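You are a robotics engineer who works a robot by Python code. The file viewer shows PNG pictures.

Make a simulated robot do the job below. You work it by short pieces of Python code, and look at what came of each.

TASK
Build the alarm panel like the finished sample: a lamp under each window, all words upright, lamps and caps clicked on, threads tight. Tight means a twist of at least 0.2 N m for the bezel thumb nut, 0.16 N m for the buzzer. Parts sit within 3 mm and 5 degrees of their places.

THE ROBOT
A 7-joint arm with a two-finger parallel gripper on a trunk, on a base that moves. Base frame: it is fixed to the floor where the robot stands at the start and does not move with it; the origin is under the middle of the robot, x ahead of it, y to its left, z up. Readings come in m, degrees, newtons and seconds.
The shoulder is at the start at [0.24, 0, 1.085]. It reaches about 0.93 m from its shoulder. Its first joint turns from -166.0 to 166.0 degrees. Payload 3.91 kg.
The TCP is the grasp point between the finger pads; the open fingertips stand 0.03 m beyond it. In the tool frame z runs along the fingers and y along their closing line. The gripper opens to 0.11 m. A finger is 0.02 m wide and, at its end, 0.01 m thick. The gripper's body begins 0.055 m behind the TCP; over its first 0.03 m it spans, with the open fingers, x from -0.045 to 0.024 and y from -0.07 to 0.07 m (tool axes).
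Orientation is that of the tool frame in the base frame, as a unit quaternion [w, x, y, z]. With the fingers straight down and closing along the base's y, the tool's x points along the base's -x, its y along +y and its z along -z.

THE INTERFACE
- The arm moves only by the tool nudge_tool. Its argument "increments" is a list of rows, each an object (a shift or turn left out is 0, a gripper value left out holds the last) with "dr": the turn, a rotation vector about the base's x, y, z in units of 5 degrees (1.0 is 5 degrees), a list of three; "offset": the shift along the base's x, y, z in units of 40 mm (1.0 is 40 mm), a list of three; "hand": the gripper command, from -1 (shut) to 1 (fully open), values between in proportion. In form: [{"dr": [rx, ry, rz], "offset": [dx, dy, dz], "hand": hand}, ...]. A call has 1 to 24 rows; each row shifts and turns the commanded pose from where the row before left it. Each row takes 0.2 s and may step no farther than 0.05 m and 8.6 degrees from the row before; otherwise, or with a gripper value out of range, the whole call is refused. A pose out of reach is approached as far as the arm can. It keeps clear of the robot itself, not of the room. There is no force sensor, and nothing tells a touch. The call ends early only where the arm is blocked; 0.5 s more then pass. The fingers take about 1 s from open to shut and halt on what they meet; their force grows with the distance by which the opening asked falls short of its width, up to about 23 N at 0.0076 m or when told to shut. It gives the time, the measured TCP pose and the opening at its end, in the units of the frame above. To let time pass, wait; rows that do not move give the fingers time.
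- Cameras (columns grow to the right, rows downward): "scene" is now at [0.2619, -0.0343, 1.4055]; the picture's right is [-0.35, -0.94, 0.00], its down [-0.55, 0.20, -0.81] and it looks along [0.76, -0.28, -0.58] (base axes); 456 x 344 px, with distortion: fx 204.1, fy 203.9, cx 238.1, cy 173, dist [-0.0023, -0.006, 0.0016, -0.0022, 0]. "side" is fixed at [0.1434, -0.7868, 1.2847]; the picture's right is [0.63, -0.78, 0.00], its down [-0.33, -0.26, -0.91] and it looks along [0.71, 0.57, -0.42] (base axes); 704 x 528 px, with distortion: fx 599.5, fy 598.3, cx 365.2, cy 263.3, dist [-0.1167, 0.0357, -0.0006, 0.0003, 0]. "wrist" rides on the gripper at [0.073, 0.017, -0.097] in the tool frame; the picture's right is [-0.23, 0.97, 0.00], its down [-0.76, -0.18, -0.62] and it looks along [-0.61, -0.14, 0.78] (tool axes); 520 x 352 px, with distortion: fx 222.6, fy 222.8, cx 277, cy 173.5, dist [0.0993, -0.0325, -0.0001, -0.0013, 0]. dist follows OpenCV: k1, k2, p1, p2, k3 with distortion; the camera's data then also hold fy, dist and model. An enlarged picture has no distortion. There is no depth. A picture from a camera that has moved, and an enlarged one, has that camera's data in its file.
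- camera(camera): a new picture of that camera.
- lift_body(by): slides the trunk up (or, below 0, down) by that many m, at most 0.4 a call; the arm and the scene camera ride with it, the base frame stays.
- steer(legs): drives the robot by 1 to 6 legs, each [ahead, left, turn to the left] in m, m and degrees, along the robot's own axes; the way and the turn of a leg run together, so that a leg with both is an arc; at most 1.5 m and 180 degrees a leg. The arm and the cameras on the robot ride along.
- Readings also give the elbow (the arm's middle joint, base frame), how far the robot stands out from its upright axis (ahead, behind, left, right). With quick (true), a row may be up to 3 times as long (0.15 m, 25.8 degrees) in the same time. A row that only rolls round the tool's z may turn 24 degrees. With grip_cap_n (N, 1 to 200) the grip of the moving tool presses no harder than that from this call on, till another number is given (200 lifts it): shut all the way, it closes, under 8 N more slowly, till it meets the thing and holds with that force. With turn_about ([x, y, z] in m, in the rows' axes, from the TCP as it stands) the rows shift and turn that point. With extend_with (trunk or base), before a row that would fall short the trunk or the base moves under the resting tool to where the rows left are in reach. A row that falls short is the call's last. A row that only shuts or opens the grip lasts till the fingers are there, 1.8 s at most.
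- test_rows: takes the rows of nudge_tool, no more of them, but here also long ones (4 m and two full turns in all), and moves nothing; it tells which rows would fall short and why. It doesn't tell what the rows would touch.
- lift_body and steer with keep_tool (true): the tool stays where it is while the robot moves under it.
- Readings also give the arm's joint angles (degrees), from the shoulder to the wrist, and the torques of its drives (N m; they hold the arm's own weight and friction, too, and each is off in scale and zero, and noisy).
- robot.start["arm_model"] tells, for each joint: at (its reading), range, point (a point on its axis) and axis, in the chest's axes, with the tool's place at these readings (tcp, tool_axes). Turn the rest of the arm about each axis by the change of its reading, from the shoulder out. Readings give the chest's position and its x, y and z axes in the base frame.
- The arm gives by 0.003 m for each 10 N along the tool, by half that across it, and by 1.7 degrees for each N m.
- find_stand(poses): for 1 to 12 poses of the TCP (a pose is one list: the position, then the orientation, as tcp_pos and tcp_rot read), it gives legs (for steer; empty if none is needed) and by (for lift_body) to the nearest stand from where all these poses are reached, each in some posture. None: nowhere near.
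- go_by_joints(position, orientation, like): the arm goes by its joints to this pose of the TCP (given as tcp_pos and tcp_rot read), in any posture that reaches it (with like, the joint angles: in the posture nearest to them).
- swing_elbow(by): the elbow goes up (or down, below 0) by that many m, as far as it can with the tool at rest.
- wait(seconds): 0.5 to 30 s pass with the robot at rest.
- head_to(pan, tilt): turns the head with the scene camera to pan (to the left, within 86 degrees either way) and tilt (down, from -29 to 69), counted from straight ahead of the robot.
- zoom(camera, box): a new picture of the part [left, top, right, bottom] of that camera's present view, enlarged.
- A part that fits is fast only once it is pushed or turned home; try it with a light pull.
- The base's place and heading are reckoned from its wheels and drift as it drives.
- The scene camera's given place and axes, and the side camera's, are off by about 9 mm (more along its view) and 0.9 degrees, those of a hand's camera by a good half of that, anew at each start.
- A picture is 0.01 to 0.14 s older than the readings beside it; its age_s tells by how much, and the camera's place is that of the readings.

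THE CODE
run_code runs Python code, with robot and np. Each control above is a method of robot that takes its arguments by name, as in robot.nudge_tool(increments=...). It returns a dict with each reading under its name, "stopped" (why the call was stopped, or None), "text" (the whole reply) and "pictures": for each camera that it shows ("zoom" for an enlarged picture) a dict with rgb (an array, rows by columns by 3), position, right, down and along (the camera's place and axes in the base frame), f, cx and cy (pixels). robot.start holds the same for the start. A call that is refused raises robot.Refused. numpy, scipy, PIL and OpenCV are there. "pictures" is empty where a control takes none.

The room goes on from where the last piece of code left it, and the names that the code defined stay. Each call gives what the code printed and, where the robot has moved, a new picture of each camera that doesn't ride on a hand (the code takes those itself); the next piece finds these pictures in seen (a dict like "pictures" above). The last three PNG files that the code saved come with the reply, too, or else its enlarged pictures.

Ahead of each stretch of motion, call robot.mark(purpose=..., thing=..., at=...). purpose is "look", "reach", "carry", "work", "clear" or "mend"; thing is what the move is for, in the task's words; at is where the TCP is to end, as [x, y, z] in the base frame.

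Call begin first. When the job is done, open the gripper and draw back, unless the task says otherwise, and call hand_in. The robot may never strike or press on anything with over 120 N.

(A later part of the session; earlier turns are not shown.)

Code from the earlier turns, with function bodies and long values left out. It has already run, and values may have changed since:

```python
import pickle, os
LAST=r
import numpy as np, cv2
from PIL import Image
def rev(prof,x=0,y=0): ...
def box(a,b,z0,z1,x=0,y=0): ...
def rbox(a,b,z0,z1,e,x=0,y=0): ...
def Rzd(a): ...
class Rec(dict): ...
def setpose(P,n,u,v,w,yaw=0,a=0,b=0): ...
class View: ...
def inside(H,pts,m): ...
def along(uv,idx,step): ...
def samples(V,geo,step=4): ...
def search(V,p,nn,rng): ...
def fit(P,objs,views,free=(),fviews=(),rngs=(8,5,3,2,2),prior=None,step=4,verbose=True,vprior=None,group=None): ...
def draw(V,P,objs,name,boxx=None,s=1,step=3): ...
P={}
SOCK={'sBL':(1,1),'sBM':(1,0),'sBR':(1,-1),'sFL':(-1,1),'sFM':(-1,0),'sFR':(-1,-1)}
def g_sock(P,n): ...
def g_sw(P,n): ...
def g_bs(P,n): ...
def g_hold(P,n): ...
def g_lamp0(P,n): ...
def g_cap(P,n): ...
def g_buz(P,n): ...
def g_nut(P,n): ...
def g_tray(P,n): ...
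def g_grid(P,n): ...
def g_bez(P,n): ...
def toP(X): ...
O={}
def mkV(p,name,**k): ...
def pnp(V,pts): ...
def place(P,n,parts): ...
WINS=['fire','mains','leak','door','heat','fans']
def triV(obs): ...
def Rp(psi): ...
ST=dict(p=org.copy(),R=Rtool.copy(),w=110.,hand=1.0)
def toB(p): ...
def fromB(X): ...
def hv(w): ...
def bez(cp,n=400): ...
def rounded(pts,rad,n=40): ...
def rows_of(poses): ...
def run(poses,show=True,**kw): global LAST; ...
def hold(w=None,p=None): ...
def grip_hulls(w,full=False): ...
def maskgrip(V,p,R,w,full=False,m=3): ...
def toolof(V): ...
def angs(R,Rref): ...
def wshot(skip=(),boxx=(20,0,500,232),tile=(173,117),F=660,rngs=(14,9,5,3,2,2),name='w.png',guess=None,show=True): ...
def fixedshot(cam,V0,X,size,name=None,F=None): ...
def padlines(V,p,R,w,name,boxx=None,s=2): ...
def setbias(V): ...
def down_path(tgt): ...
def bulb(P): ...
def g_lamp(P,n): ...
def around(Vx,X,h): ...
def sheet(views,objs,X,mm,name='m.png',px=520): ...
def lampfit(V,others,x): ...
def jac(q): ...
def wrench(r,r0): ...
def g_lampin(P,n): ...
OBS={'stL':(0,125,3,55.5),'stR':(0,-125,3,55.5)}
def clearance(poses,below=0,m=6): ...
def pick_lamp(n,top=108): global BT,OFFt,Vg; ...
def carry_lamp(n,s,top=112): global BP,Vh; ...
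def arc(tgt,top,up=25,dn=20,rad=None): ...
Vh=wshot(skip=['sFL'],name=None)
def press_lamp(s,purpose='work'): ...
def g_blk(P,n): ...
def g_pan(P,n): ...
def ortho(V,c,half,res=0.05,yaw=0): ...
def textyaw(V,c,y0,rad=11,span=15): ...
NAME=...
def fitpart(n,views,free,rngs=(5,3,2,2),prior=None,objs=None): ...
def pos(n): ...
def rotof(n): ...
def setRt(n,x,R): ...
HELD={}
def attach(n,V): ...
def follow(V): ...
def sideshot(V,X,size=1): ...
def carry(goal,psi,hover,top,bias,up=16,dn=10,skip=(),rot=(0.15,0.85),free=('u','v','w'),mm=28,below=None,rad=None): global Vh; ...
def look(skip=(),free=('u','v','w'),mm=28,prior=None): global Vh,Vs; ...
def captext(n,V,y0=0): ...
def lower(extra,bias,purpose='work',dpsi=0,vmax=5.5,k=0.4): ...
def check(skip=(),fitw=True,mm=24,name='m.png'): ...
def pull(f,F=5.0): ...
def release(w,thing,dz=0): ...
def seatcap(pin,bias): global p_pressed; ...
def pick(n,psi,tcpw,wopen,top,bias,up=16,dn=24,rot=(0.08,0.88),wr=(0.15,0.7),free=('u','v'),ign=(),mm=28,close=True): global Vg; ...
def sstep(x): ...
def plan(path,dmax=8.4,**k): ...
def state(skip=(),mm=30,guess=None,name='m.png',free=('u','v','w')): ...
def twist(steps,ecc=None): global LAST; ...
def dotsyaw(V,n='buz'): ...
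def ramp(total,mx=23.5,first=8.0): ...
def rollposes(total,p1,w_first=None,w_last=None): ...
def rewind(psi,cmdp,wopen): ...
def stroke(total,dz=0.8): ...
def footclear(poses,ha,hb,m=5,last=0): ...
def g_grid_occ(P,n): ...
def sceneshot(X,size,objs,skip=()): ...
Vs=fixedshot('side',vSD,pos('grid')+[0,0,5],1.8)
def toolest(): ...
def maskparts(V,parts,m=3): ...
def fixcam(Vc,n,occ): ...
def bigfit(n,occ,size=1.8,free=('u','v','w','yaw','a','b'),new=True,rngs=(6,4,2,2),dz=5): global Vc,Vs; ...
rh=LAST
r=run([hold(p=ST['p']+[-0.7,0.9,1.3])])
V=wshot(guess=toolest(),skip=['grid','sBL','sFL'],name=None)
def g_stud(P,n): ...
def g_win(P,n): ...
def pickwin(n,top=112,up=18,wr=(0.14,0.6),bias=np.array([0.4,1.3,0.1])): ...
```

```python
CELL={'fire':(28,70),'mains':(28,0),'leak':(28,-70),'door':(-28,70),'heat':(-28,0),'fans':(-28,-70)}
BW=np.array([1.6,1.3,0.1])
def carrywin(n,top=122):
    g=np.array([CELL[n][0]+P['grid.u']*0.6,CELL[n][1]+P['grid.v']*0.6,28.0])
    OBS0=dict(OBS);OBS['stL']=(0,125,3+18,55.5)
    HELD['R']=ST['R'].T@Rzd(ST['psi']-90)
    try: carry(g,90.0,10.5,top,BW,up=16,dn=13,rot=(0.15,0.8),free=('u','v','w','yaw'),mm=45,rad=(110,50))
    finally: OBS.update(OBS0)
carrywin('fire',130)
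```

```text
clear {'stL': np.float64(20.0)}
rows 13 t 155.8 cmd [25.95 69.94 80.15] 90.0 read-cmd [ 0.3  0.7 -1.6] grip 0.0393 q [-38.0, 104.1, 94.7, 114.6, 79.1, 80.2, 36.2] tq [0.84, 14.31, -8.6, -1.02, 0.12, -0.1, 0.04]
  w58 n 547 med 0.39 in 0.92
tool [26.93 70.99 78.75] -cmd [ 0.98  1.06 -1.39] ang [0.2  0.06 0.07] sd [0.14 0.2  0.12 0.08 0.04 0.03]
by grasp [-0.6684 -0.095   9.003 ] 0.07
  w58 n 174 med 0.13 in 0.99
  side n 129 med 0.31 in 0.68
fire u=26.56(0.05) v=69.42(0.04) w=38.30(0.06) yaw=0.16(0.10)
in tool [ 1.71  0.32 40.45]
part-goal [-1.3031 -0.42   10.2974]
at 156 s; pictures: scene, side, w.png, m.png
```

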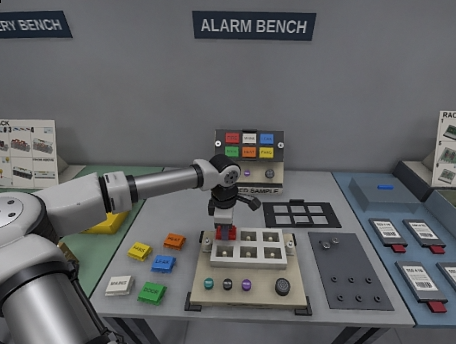

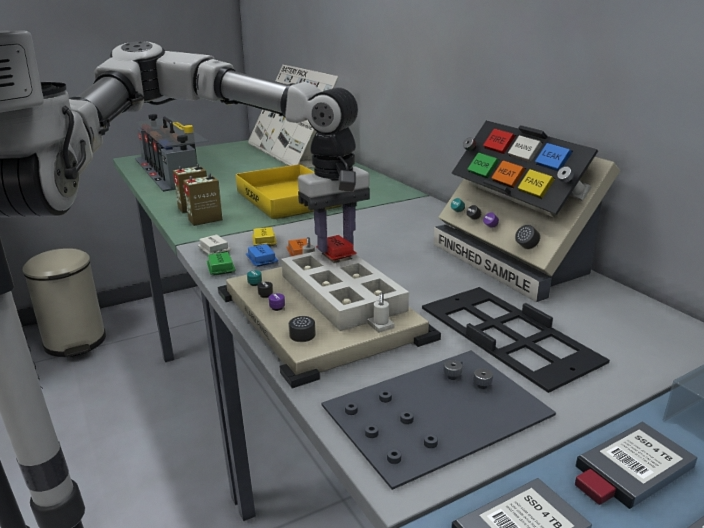

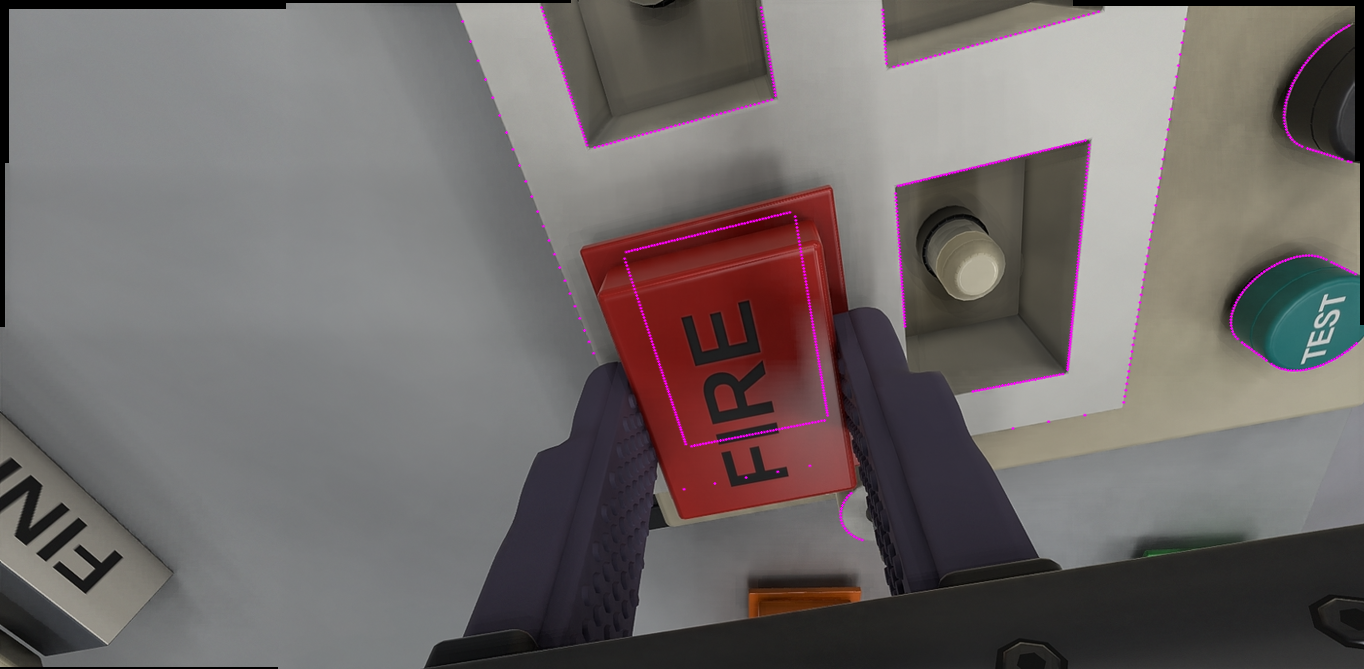

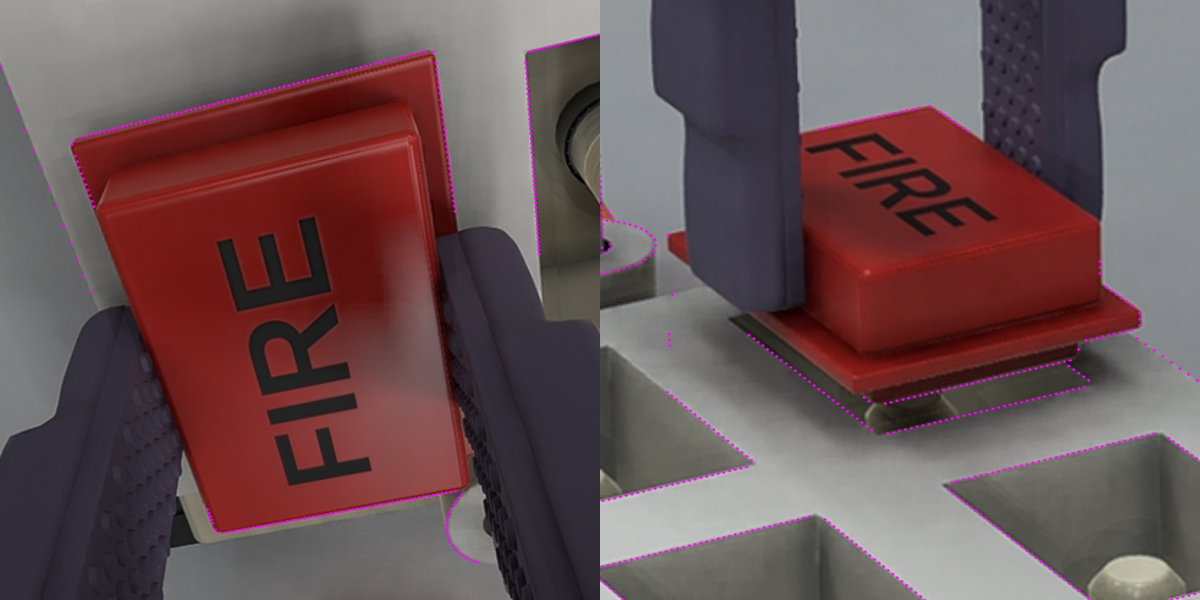

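```python
c=Vs.proj(pos('fire')+[0,-24,2])[0]
im=np.array(Image.fromarray(Vs.rgb).crop((int(c[0]-110),int(c[1]-55),int(c[0]+110),int(c[1]+55))).resize((1540,770),Image.BICUBIC)).astype(float)
Image.fromarray(np.clip(255*(im/255)**0.6,0,255).astype(np.uint8)).save('c1.png')
x0,y0=int(c[0]-110),int(c[1]-55)
for nm,X in dict(a=[-17,-24,0],b=[17,-24,0],c=[-17,-24,6],d=[17,-24,6],e=[-24,-31,6],f=[24,-31,6]).items(): print(nm,X,np.round((Vs.proj(pos('fire')+rotof('fire')@np.array(X))[0]-[x0,y0]+.5)*7))
```

```text
a [-17, -24, 0] [416. 523.]
b [17, -24, 0] [1138.  354.]
c [-17, -24, 6] [412. 390.]
d [17, -24, 6] [1136.  222.]
e [-24, -31, 6] [339. 485.]
f [24, -31, 6] [1364.  246.]
at 156 s; pictures: c1.png
```

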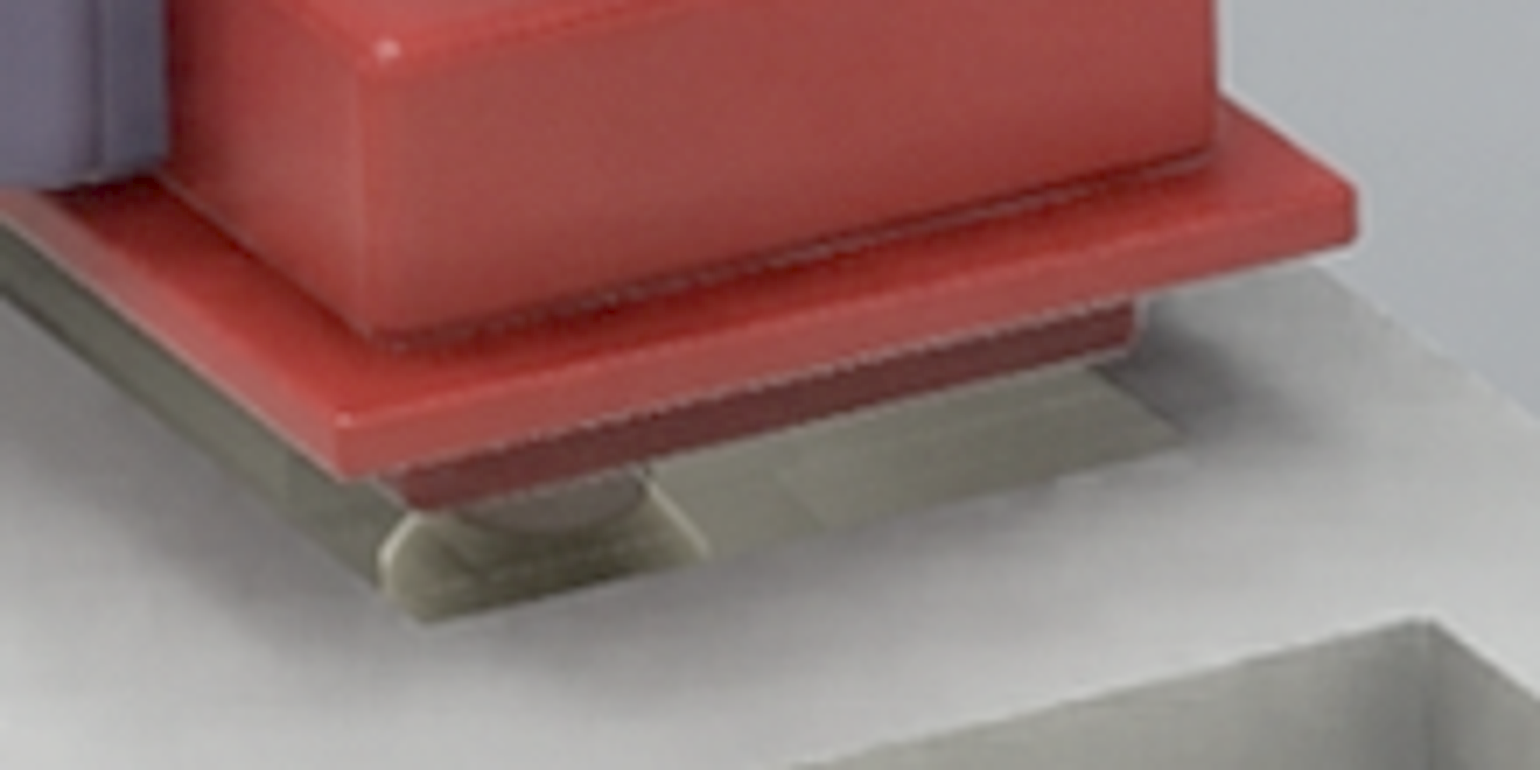

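```python
def setwin(k_=0.25):
    global V
    n=HELD['n'];goal=HELD['goal'];b=Vh.p-Vh.cmd[0]
    d=goal-pos(n);d[:2]+=k_*(b-BW)[:2];d[2]+=0.5*(b[2]-BW[2])-0.7
    p=ST['p'];psi=ST['psi']-0.7*P[n+'.yaw'];R=Rp(psi)
    robot.mark(purpose='carry',thing=NAME[n],at=toB(goal-ST['R']@HELD['x']))
    r=run([(p+[d[0],d[1],d[2]*f_],R,None,psi) for f_ in(0.15,0.55,0.87,1)]);print('press',wrench(r,Vh.read)[0])
    setRt(n,goal,np.eye(3));V=state(mm=45,free=('u','v','w','yaw','a','b'));print('off nominal',pos(n)-[*CELL[n],28])
setwin()
```

```text
rows 4 t 156.9 cmd [27.1 70.3 68.4] 89.89 read-cmd [ 2.4  0.3 -0.4] grip 0.0393 q [-37.6, 103.3, 95.8, 114.4, 80.2, 79.5, 36.1] tq [1.05, 13.63, -8.49, -0.96, 0.15, -0.15, 0.09]
press [ 0.2 -0.3 -1. ]
by grasp [ 0.3453 -0.1328  0.6011] tool-cmd [1.4196 0.9407 0.6572] ang [ 0.2647 -0.019   0.1809]
  w59 n 175 med 0.04 in 0.95
  side n 133 med 0.10 in 0.90
fire u=28.13(0.07) v=69.68(0.04) w=28.58(0.06) yaw=0.24(0.11) a=0.23(0.13) b=0.16(0.19)
off nominal [ 0.134  -0.3247  0.5815]
at 157 s; pictures: scene, side, m.png
```

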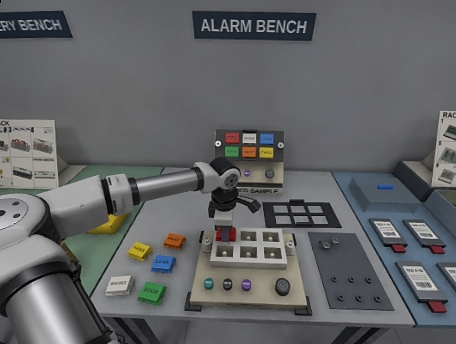

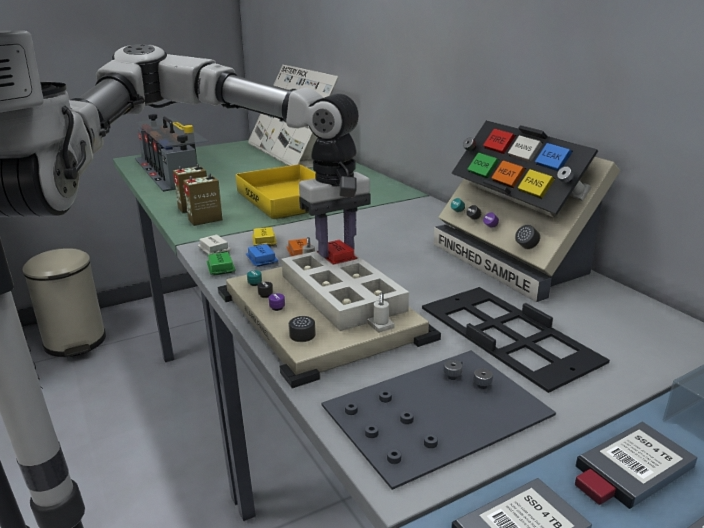

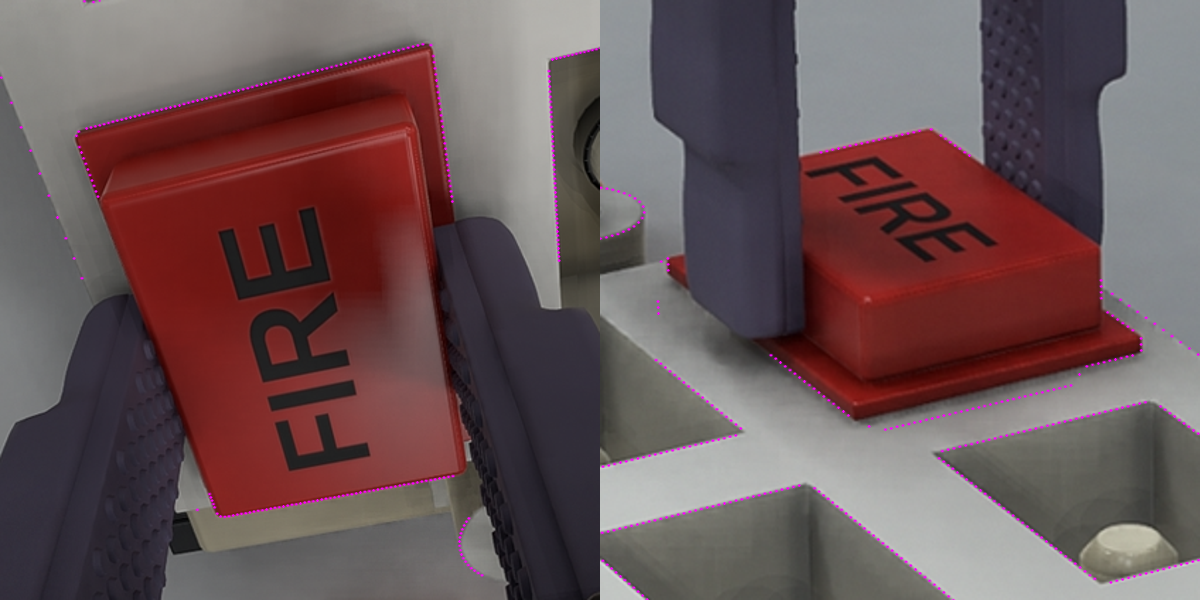

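```python
def g_winin(P,n): return place(P,n,[('hull',box(P['wfa'],P['wfb'],P['wf0'],P['wf1'])),('hull',rbox(P['wa'],P['wb'],P['wf1'],P['wh'],1.2))])
def donewin(w=50):
    n=HELD['n'];release(w,NAME[n]);P[n+'.w']=28;P[n+'.a']=P[n+'.b']=0;O[n]=g_winin
def pickwin(n,top=116,up=18,wr=(0.14,0.6),bias=np.array([0.6,1.8,0.0])):
    pick(n,90+P[n+'.yaw'],12.2,54,top,bias,up=up,dn=22,wr=wr,free=('u','v','yaw'),mm=45)
    assert 0.037<LAST['grip_width']<0.042
    HELD['x'][1]=0.3
donewin();pickwin('mains',124);carrywin('mains',124)
```

```text
clear {'stL': np.float64(31.6)}
rows 14 t 161.8 cmd [-111.07  352.59   12.2 ] 96.68 read-cmd [ 1.9 -0.5  0.9] grip 0.0389 q [-80.6, 95.7, 99.1, 117.7, 89.3, 79.2, 68.0] tq [1.19, 13.72, -8.4, 0.0, 0.07, 0.03, 0.05]
  w60 n 244 med 0.14 in 0.84
tool [-109.64  353.82   13.27] -cmd [1.44 1.23 1.07] ang [ 0.53 -0.02  0.56] sd [0.42 0.78 0.6  0.21 0.18 0.2 ]
  w60 n 175 med 0.13 in 0.59
  side n 106 med 0.31 in 0.91
mains u=-110.16(0.06) v=354.75(0.03) yaw=6.97(0.12)
in tool [-0.6   0.46 43.22]
clear {'stL': np.float64(25.1)}
rows 14 t 165.0 cmd [26.57 -2.05 81.62] 90.0 read-cmd [ 1.2 -0.4  0.1] grip 0.0389 q [-28.4, 105.2, 94.9, 113.7, 77.8, 79.8, 28.1] tq [0.94, 14.24, -8.78, -1.49, 0.03, 0.03, 0.1]
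  w61 n 688 med 0.35 in 0.94
tool [28.06 -0.94 82.48] -cmd [1.5  1.11 0.86] ang [ 0.19  0.19 -0.1 ] sd [0.11 0.14 0.08 0.06 0.03 0.02]
by grasp [-0.2473 -0.0418 11.2622] -0.1
  w61 n 176 med 0.29 in 0.95
  side n 174 med 0.25 in 0.92
mains u=27.59(0.06) v=-0.09(0.04) w=39.37(0.05) yaw=-0.31(0.10)
in tool [-0.71  0.33 43.11]
part-goal [-0.2776  0.0683 11.3699]
at 165 s; pictures: scene, side, g.png, w.png, m.png
```

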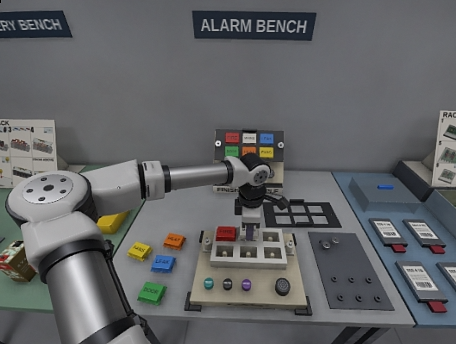

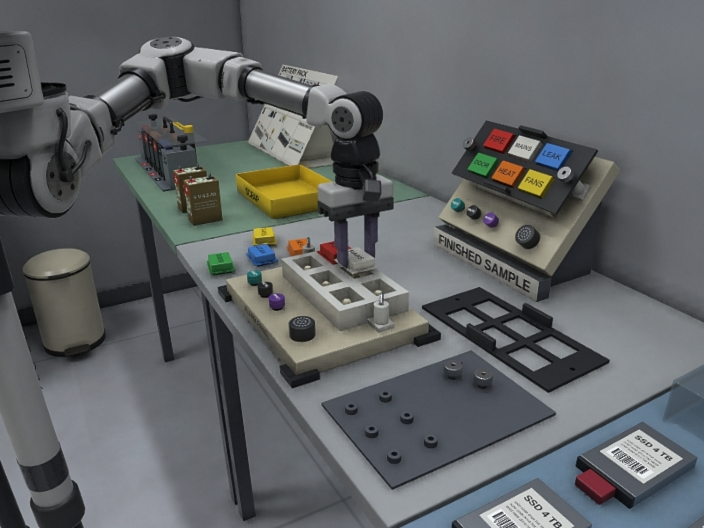

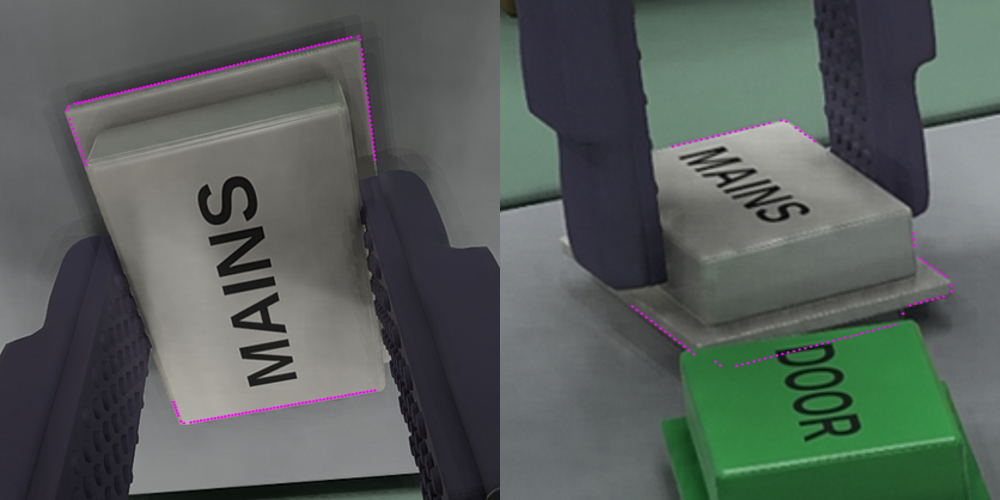

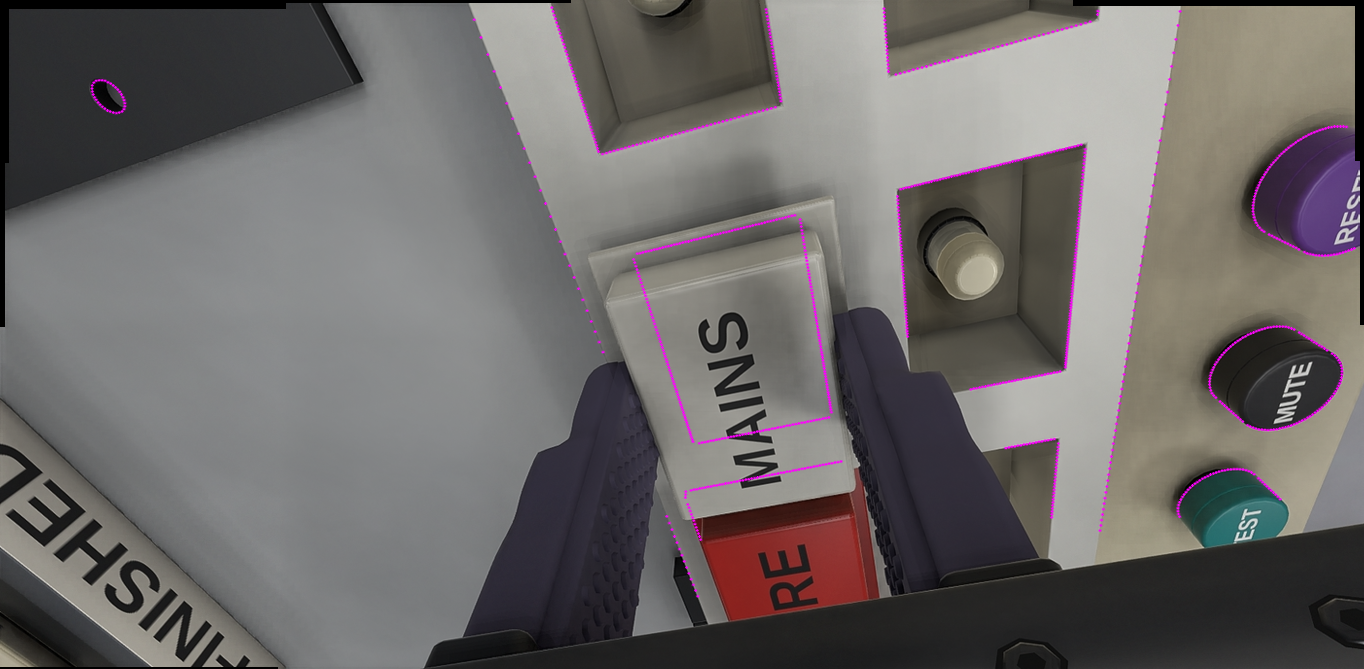

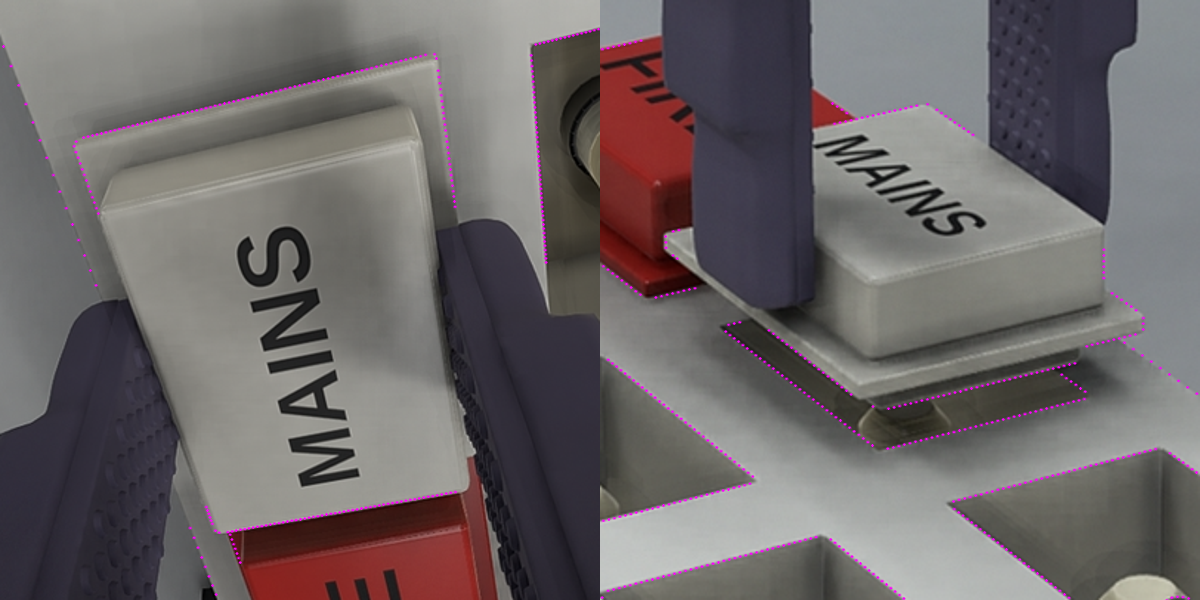

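```python
def winok():
    n=HELD['n'];e=pos(n)-[*CELL[n],28]
    assert abs(e[2])<1.0 and np.abs(e[:2]).max()<0.95 and abs(P[n+'.a'])<1 and abs(P[n+'.b'])<1.3 and abs(P[n+'.yaw'])<1,e
setwin();winok();os.replace('m.png','set.png')
donewin();pickwin('leak',128);carrywin('leak',130)
```

```text
rows 4 t 166.1 cmd [26.82 -2.17 69.93] 90.22 read-cmd [ 2.1  0.3 -0.2] grip 0.0389 q [-28.1, 104.4, 96.2, 113.6, 79.0, 78.9, 27.4] tq [1.72, 13.48, -7.75, -1.3, 0.23, -0.14, -0.01]
press [ 0.9 -0.7 -3.6]
by grasp [0.3642 0.1741 0.3014] tool-cmd [1.7737 1.3178 1.4816] ang [0.2162 0.0348 0.1127]
  w62 n 191 med 0.19 in 0.94
  side n 118 med 0.60 in 0.75
mains u=28.54(0.08) v=0.53(0.05) w=28.05(0.07) yaw=-0.39(0.13) a=-0.42(0.14) b=-1.17(0.23)
off nominal [0.5439 0.5309 0.0525]
clear {'stL': np.float64(40.0)}
rows 13 t 170.8 cmd [-44.36 253.52  12.2 ] 86.39 read-cmd [ 2.2 -1.2 -0.8] grip 0.0387 q [-64.9, 97.1, 100.1, 118.6, 88.5, 77.6, 62.2] tq [1.23, 13.71, -8.27, 0.01, 0.07, -0.01, 0.04]
  w63 n 481 med 0.11 in 0.99
tool [-44.08 254.46  11.82] -cmd [ 0.28  0.93 -0.38] ang [-0.15 -0.11 -0.06] sd [0.14 0.22 0.12 0.1  0.04 0.02]
  w63 n 172 med 0.09 in 0.94
  side n 141 med 0.31 in 1.00
leak u=-44.29(0.06) v=255.37(0.03) yaw=-3.67(0.10)
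in tool [-1.    0.36 41.75]
clear {'stL': np.float64(29.2)}
rows 14 t 174.0 cmd [ 26.57 -72.46  80.15] 90.0 read-cmd [ 2.7 -1.3  0.3] grip 0.0387 q [-18.2, 106.0, 96.5, 110.9, 77.1, 78.6, 20.8] tq [1.25, 14.45, -8.7, -1.28, 0.1, -0.09, 0.04]
  w64 n 971 med 0.29 in 0.91
tool [ 28.38 -70.93  79.98] -cmd [ 1.82  1.53 -0.18] ang [ 0.28 -0.01  0.19] sd [0.08 0.1  0.06 0.04 0.02 0.01]
by grasp [ 0.2235  0.4352 10.2302] 0.19
  w64 n 172 med 0.23 in 0.99
  side n 172 med 0.22 in 0.90
leak u=28.11(0.05) v=-69.88(0.04) w=38.62(0.05) yaw=0.19(0.09)
in tool [-0.85  0.28 41.36]
part-goal [ 0.2462  0.2825 10.6218]
at 174 s; pictures: scene, side, g.png, w.png, m.png
```

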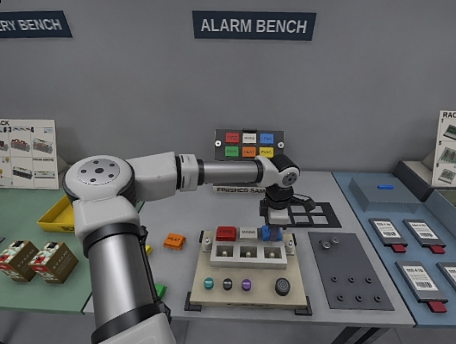

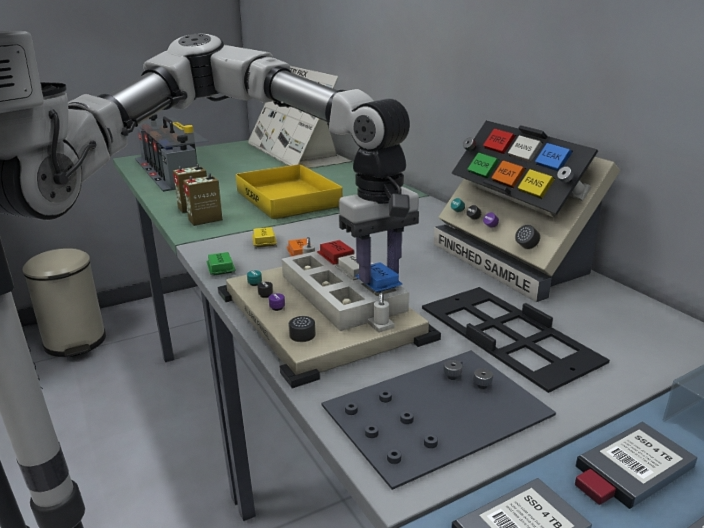

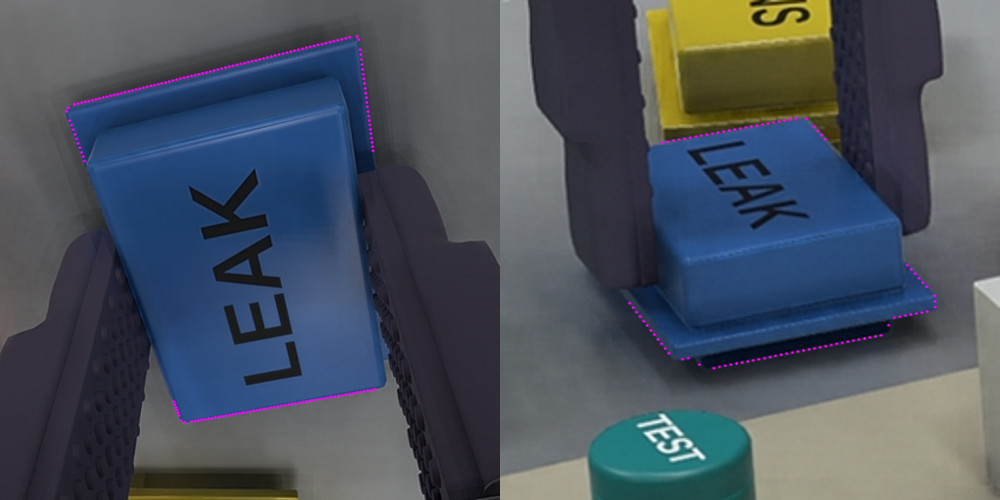

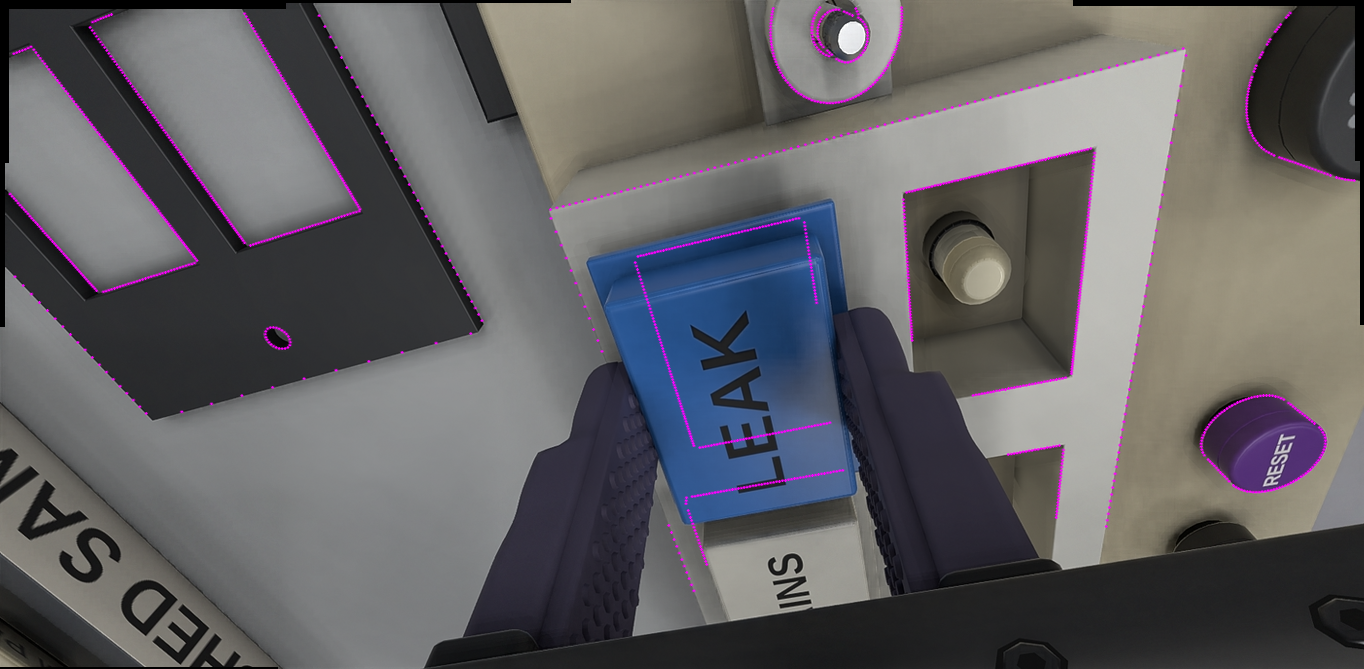

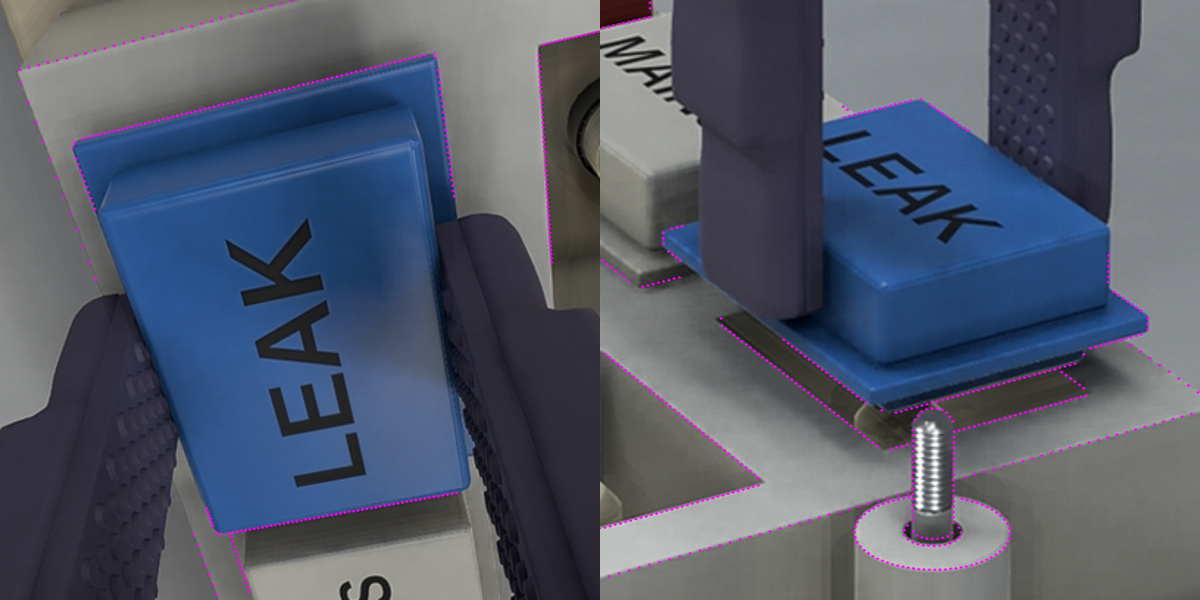

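```python
setpose(P,'mains',28.25,0.1,28,0)
setwin();winok()
donewin();pickwin('door',128);carrywin('door',130)
```

```text
rows 4 t 175.0 cmd [ 26.37 -72.69  68.69] 89.87 read-cmd [ 2.6 -0.6  1.4] grip 0.0387 q [-17.9, 105.3, 97.6, 111.0, 78.2, 77.8, 20.5] tq [1.13, 13.55, -7.73, -0.97, 0.2, -0.2, 0.01]
press [ 0.3 -0.3 -3.2]
by grasp [0.3068 0.0957 0.5772] tool-cmd [2.0303 1.5844 1.2403] ang [ 0.2589 -0.0674  0.2878]
  w65 n 172 med 0.05 in 1.00
  side n 169 med 0.23 in 0.71
leak u=28.04(0.06) v=-70.09(0.04) w=28.51(0.06) yaw=0.27(0.11) a=0.12(0.12) b=0.28(0.17)
off nominal [ 0.035  -0.0887  0.5053]
clear {'test': np.float64(77.0)}
rows 15 t 179.7 cmd [-127.17  256.42   12.2 ] 79.93 read-cmd [ 0.1  0.6 -0.8] grip 0.0391 q [-78.5, 96.1, 99.2, 131.7, 91.7, 79.0, 68.6] tq [1.37, 12.42, -7.53, 0.39, 0.06, -0.03, 0.05]
  w66 n 133 med 0.04 in 1.00
tool [-127.3   257.71   12.28] -cmd [-0.13  1.29  0.08] ang [ 0.04 -0.14  0.08] sd [0.58 0.94 0.93 0.21 0.25 0.17]
  w66 n 175 med 0.18 in 0.90
  side n 165 med 0.59 in 0.72
door u=-127.56(0.06) v=258.14(0.03) yaw=-9.83(0.12)
in tool [-0.33  0.42 42.22]
clear {'stL': np.float64(22.9)}
rows 11 t 182.3 cmd [-29.43  68.21  80.62] 90.0 read-cmd [ 1.7  0.9 -0.4] grip 0.0391 q [-44.1, 105.9, 93.0, 125.6, 78.6, 78.3, 31.5] tq [0.92, 12.34, -8.17, -1.1, 0.02, -0.09, 0.09]
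  w67 n 700 med 0.44 in 0.87
tool [-29.32  70.1   80.12] -cmd [ 0.11  1.89 -0.5 ] ang [-0.   -0.13  0.09] sd [0.14 0.19 0.07 0.08 0.04 0.03]
by grasp [-1.3969  0.5846  9.8946] 0.09
  w67 n 173 med 0.32 in 0.96
  side n 162 med 0.48 in 0.69
door u=-29.53(0.06) v=70.30(0.04) w=38.29(0.06) yaw=0.23(0.11)
in tool [-0.2   0.3  41.82]
part-goal [-1.3955  0.4617 10.2929]
at 182 s; pictures: scene, side, g.png, w.png, m.png
```

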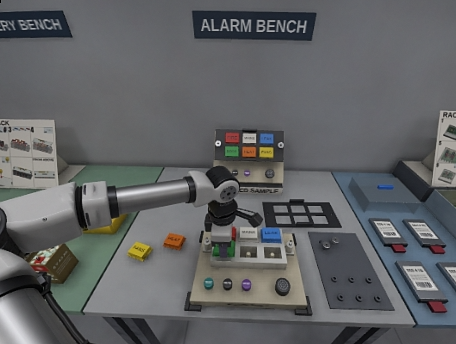

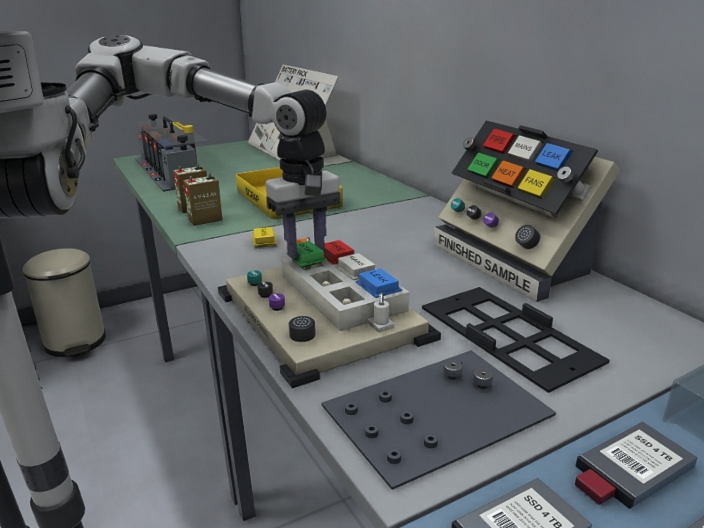

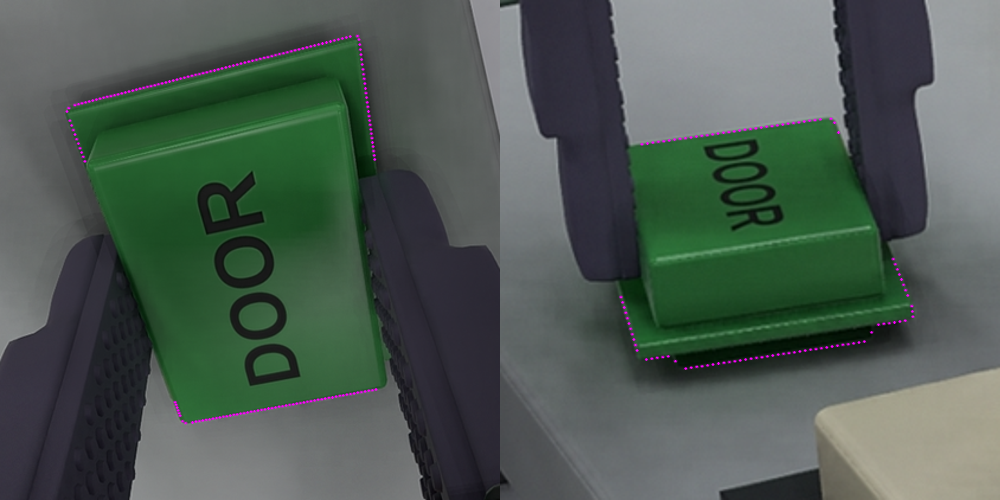

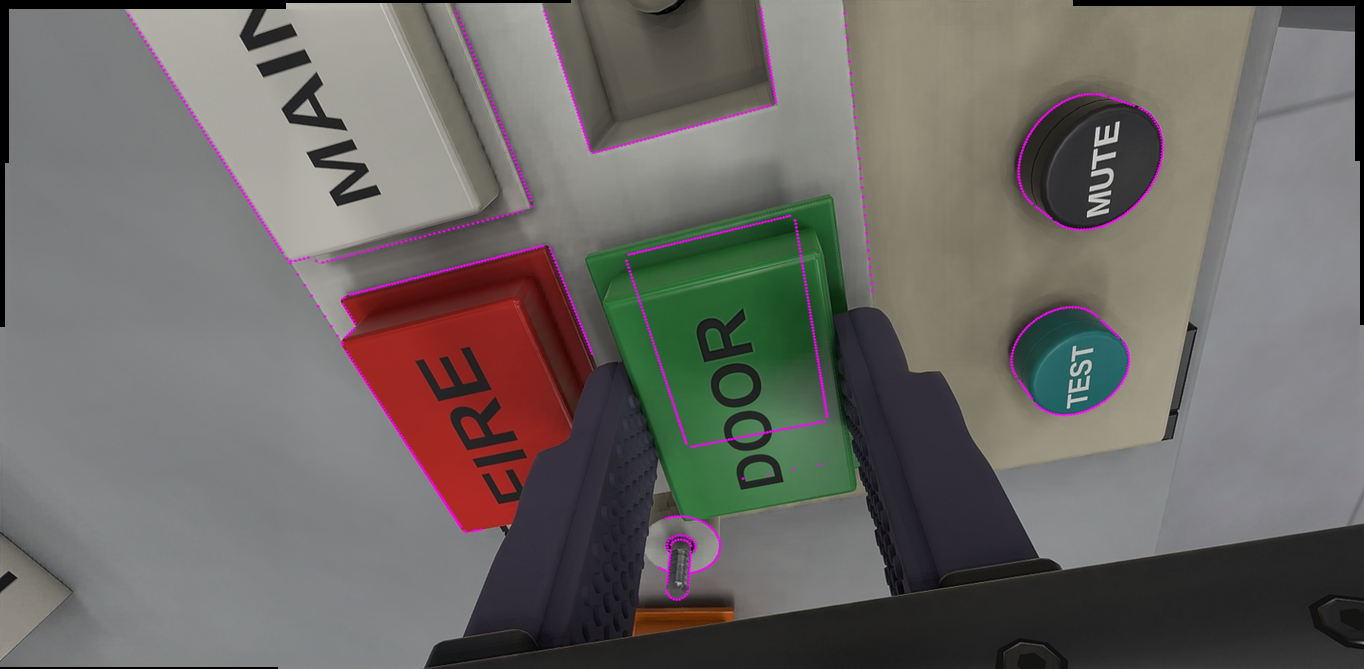

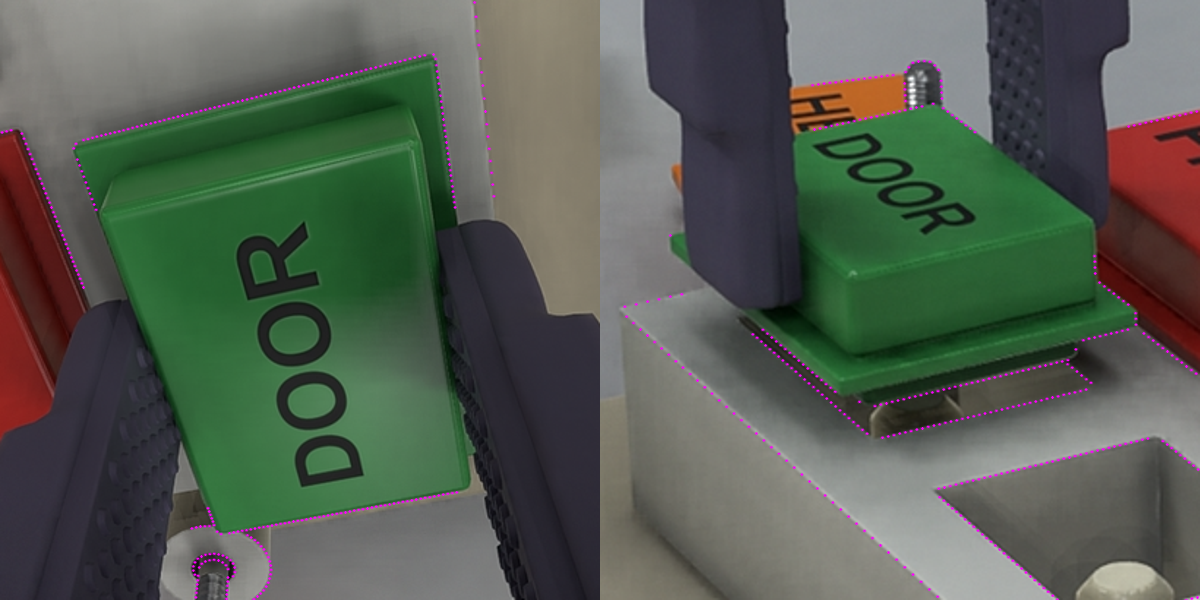

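```python
BW=np.array([1.3,1.4,0.0])
setwin();winok()
donewin(45.5);pickwin('heat',122,bias=np.array([0.3,1.4,0.0]));carrywin('heat',130)
```

```text
rows 4 t 183.3 cmd [-28.34  67.88  69.37] 89.84 read-cmd [2.1 1.3 0.3] grip 0.0391 q [-43.7, 105.2, 94.4, 125.4, 79.9, 77.6, 31.4] tq [1.11, 13.03, -7.51, -1.55, 0.18, 0.23, 0.07]
press [ 0.2  1.3 -0.6]
by grasp [0.2291 0.4357 0.1434] tool-cmd [0.6843 2.5032 0.5911] ang [-0.4182 -0.0602  0.0945]
  w68 n 174 med 0.22 in 1.00
  side n 123 med 0.23 in 0.90
door u=-27.89(0.07) v=70.19(0.05) w=28.29(0.06) yaw=0.01(0.12) a=-0.54(0.14) b=-0.15(0.21)
off nominal [0.1093 0.1918 0.2926]
clear {'stL': np.float64(30.1)}
rows 11 t 187.5 cmd [ 35.55 243.12  12.2 ] 78.37 read-cmd [1.5 0.9 0.4] grip 0.0389 q [-52.9, 96.2, 100.2, 104.7, 86.5, 78.4, 72.2] tq [1.26, 15.62, -8.73, -0.28, 0.07, -0.01, 0.08]
  w69 n 26 med 0.12 in 1.00
tool [ 36.42 245.18  12.74] -cmd [0.88 2.06 0.54] ang [ 0.24 -0.16 -0.06] sd [1.61 2.35 2.26 0.45 0.43 0.41]
  w69 n 174 med 0.18 in 0.66
  side n 67 med 0.65 in 0.75
heat u=35.96(0.07) v=244.84(0.03) yaw=-11.74(0.12)
in tool [ 0.62  0.46 42.67]
clear {'stL': np.float64(27.4)}
rows 12 t 190.3 cmd [-29.13  -0.94  81.17] 90.0 read-cmd [1.8 0.4 1.2] grip 0.0389 q [-33.5, 107.7, 93.9, 124.7, 77.5, 77.0, 22.5] tq [1.63, 12.33, -7.93, -1.69, 0.1, -0.01, 0.02]
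  w70 n 636 med 0.39 in 0.83
tool [-27.63   1.4   81.68] -cmd [1.5  2.33 0.51] ang [-0.09  0.17 -0.38] sd [0.15 0.22 0.11 0.09 0.04 0.04]
by grasp [ 0.0667  0.8672 11.0086] -0.38
  w70 n 174 med 0.11 in 0.99
  side n 176 med 0.46 in 0.61
heat u=-28.14(0.05) v=0.57(0.04) w=39.76(0.06) yaw=-0.50(0.10)
in tool [ 0.76  0.37 41.92]
part-goal [-0.0049  0.7288 11.7563]
at 190 s; pictures: scene, side, g.png, w.png, m.png
```

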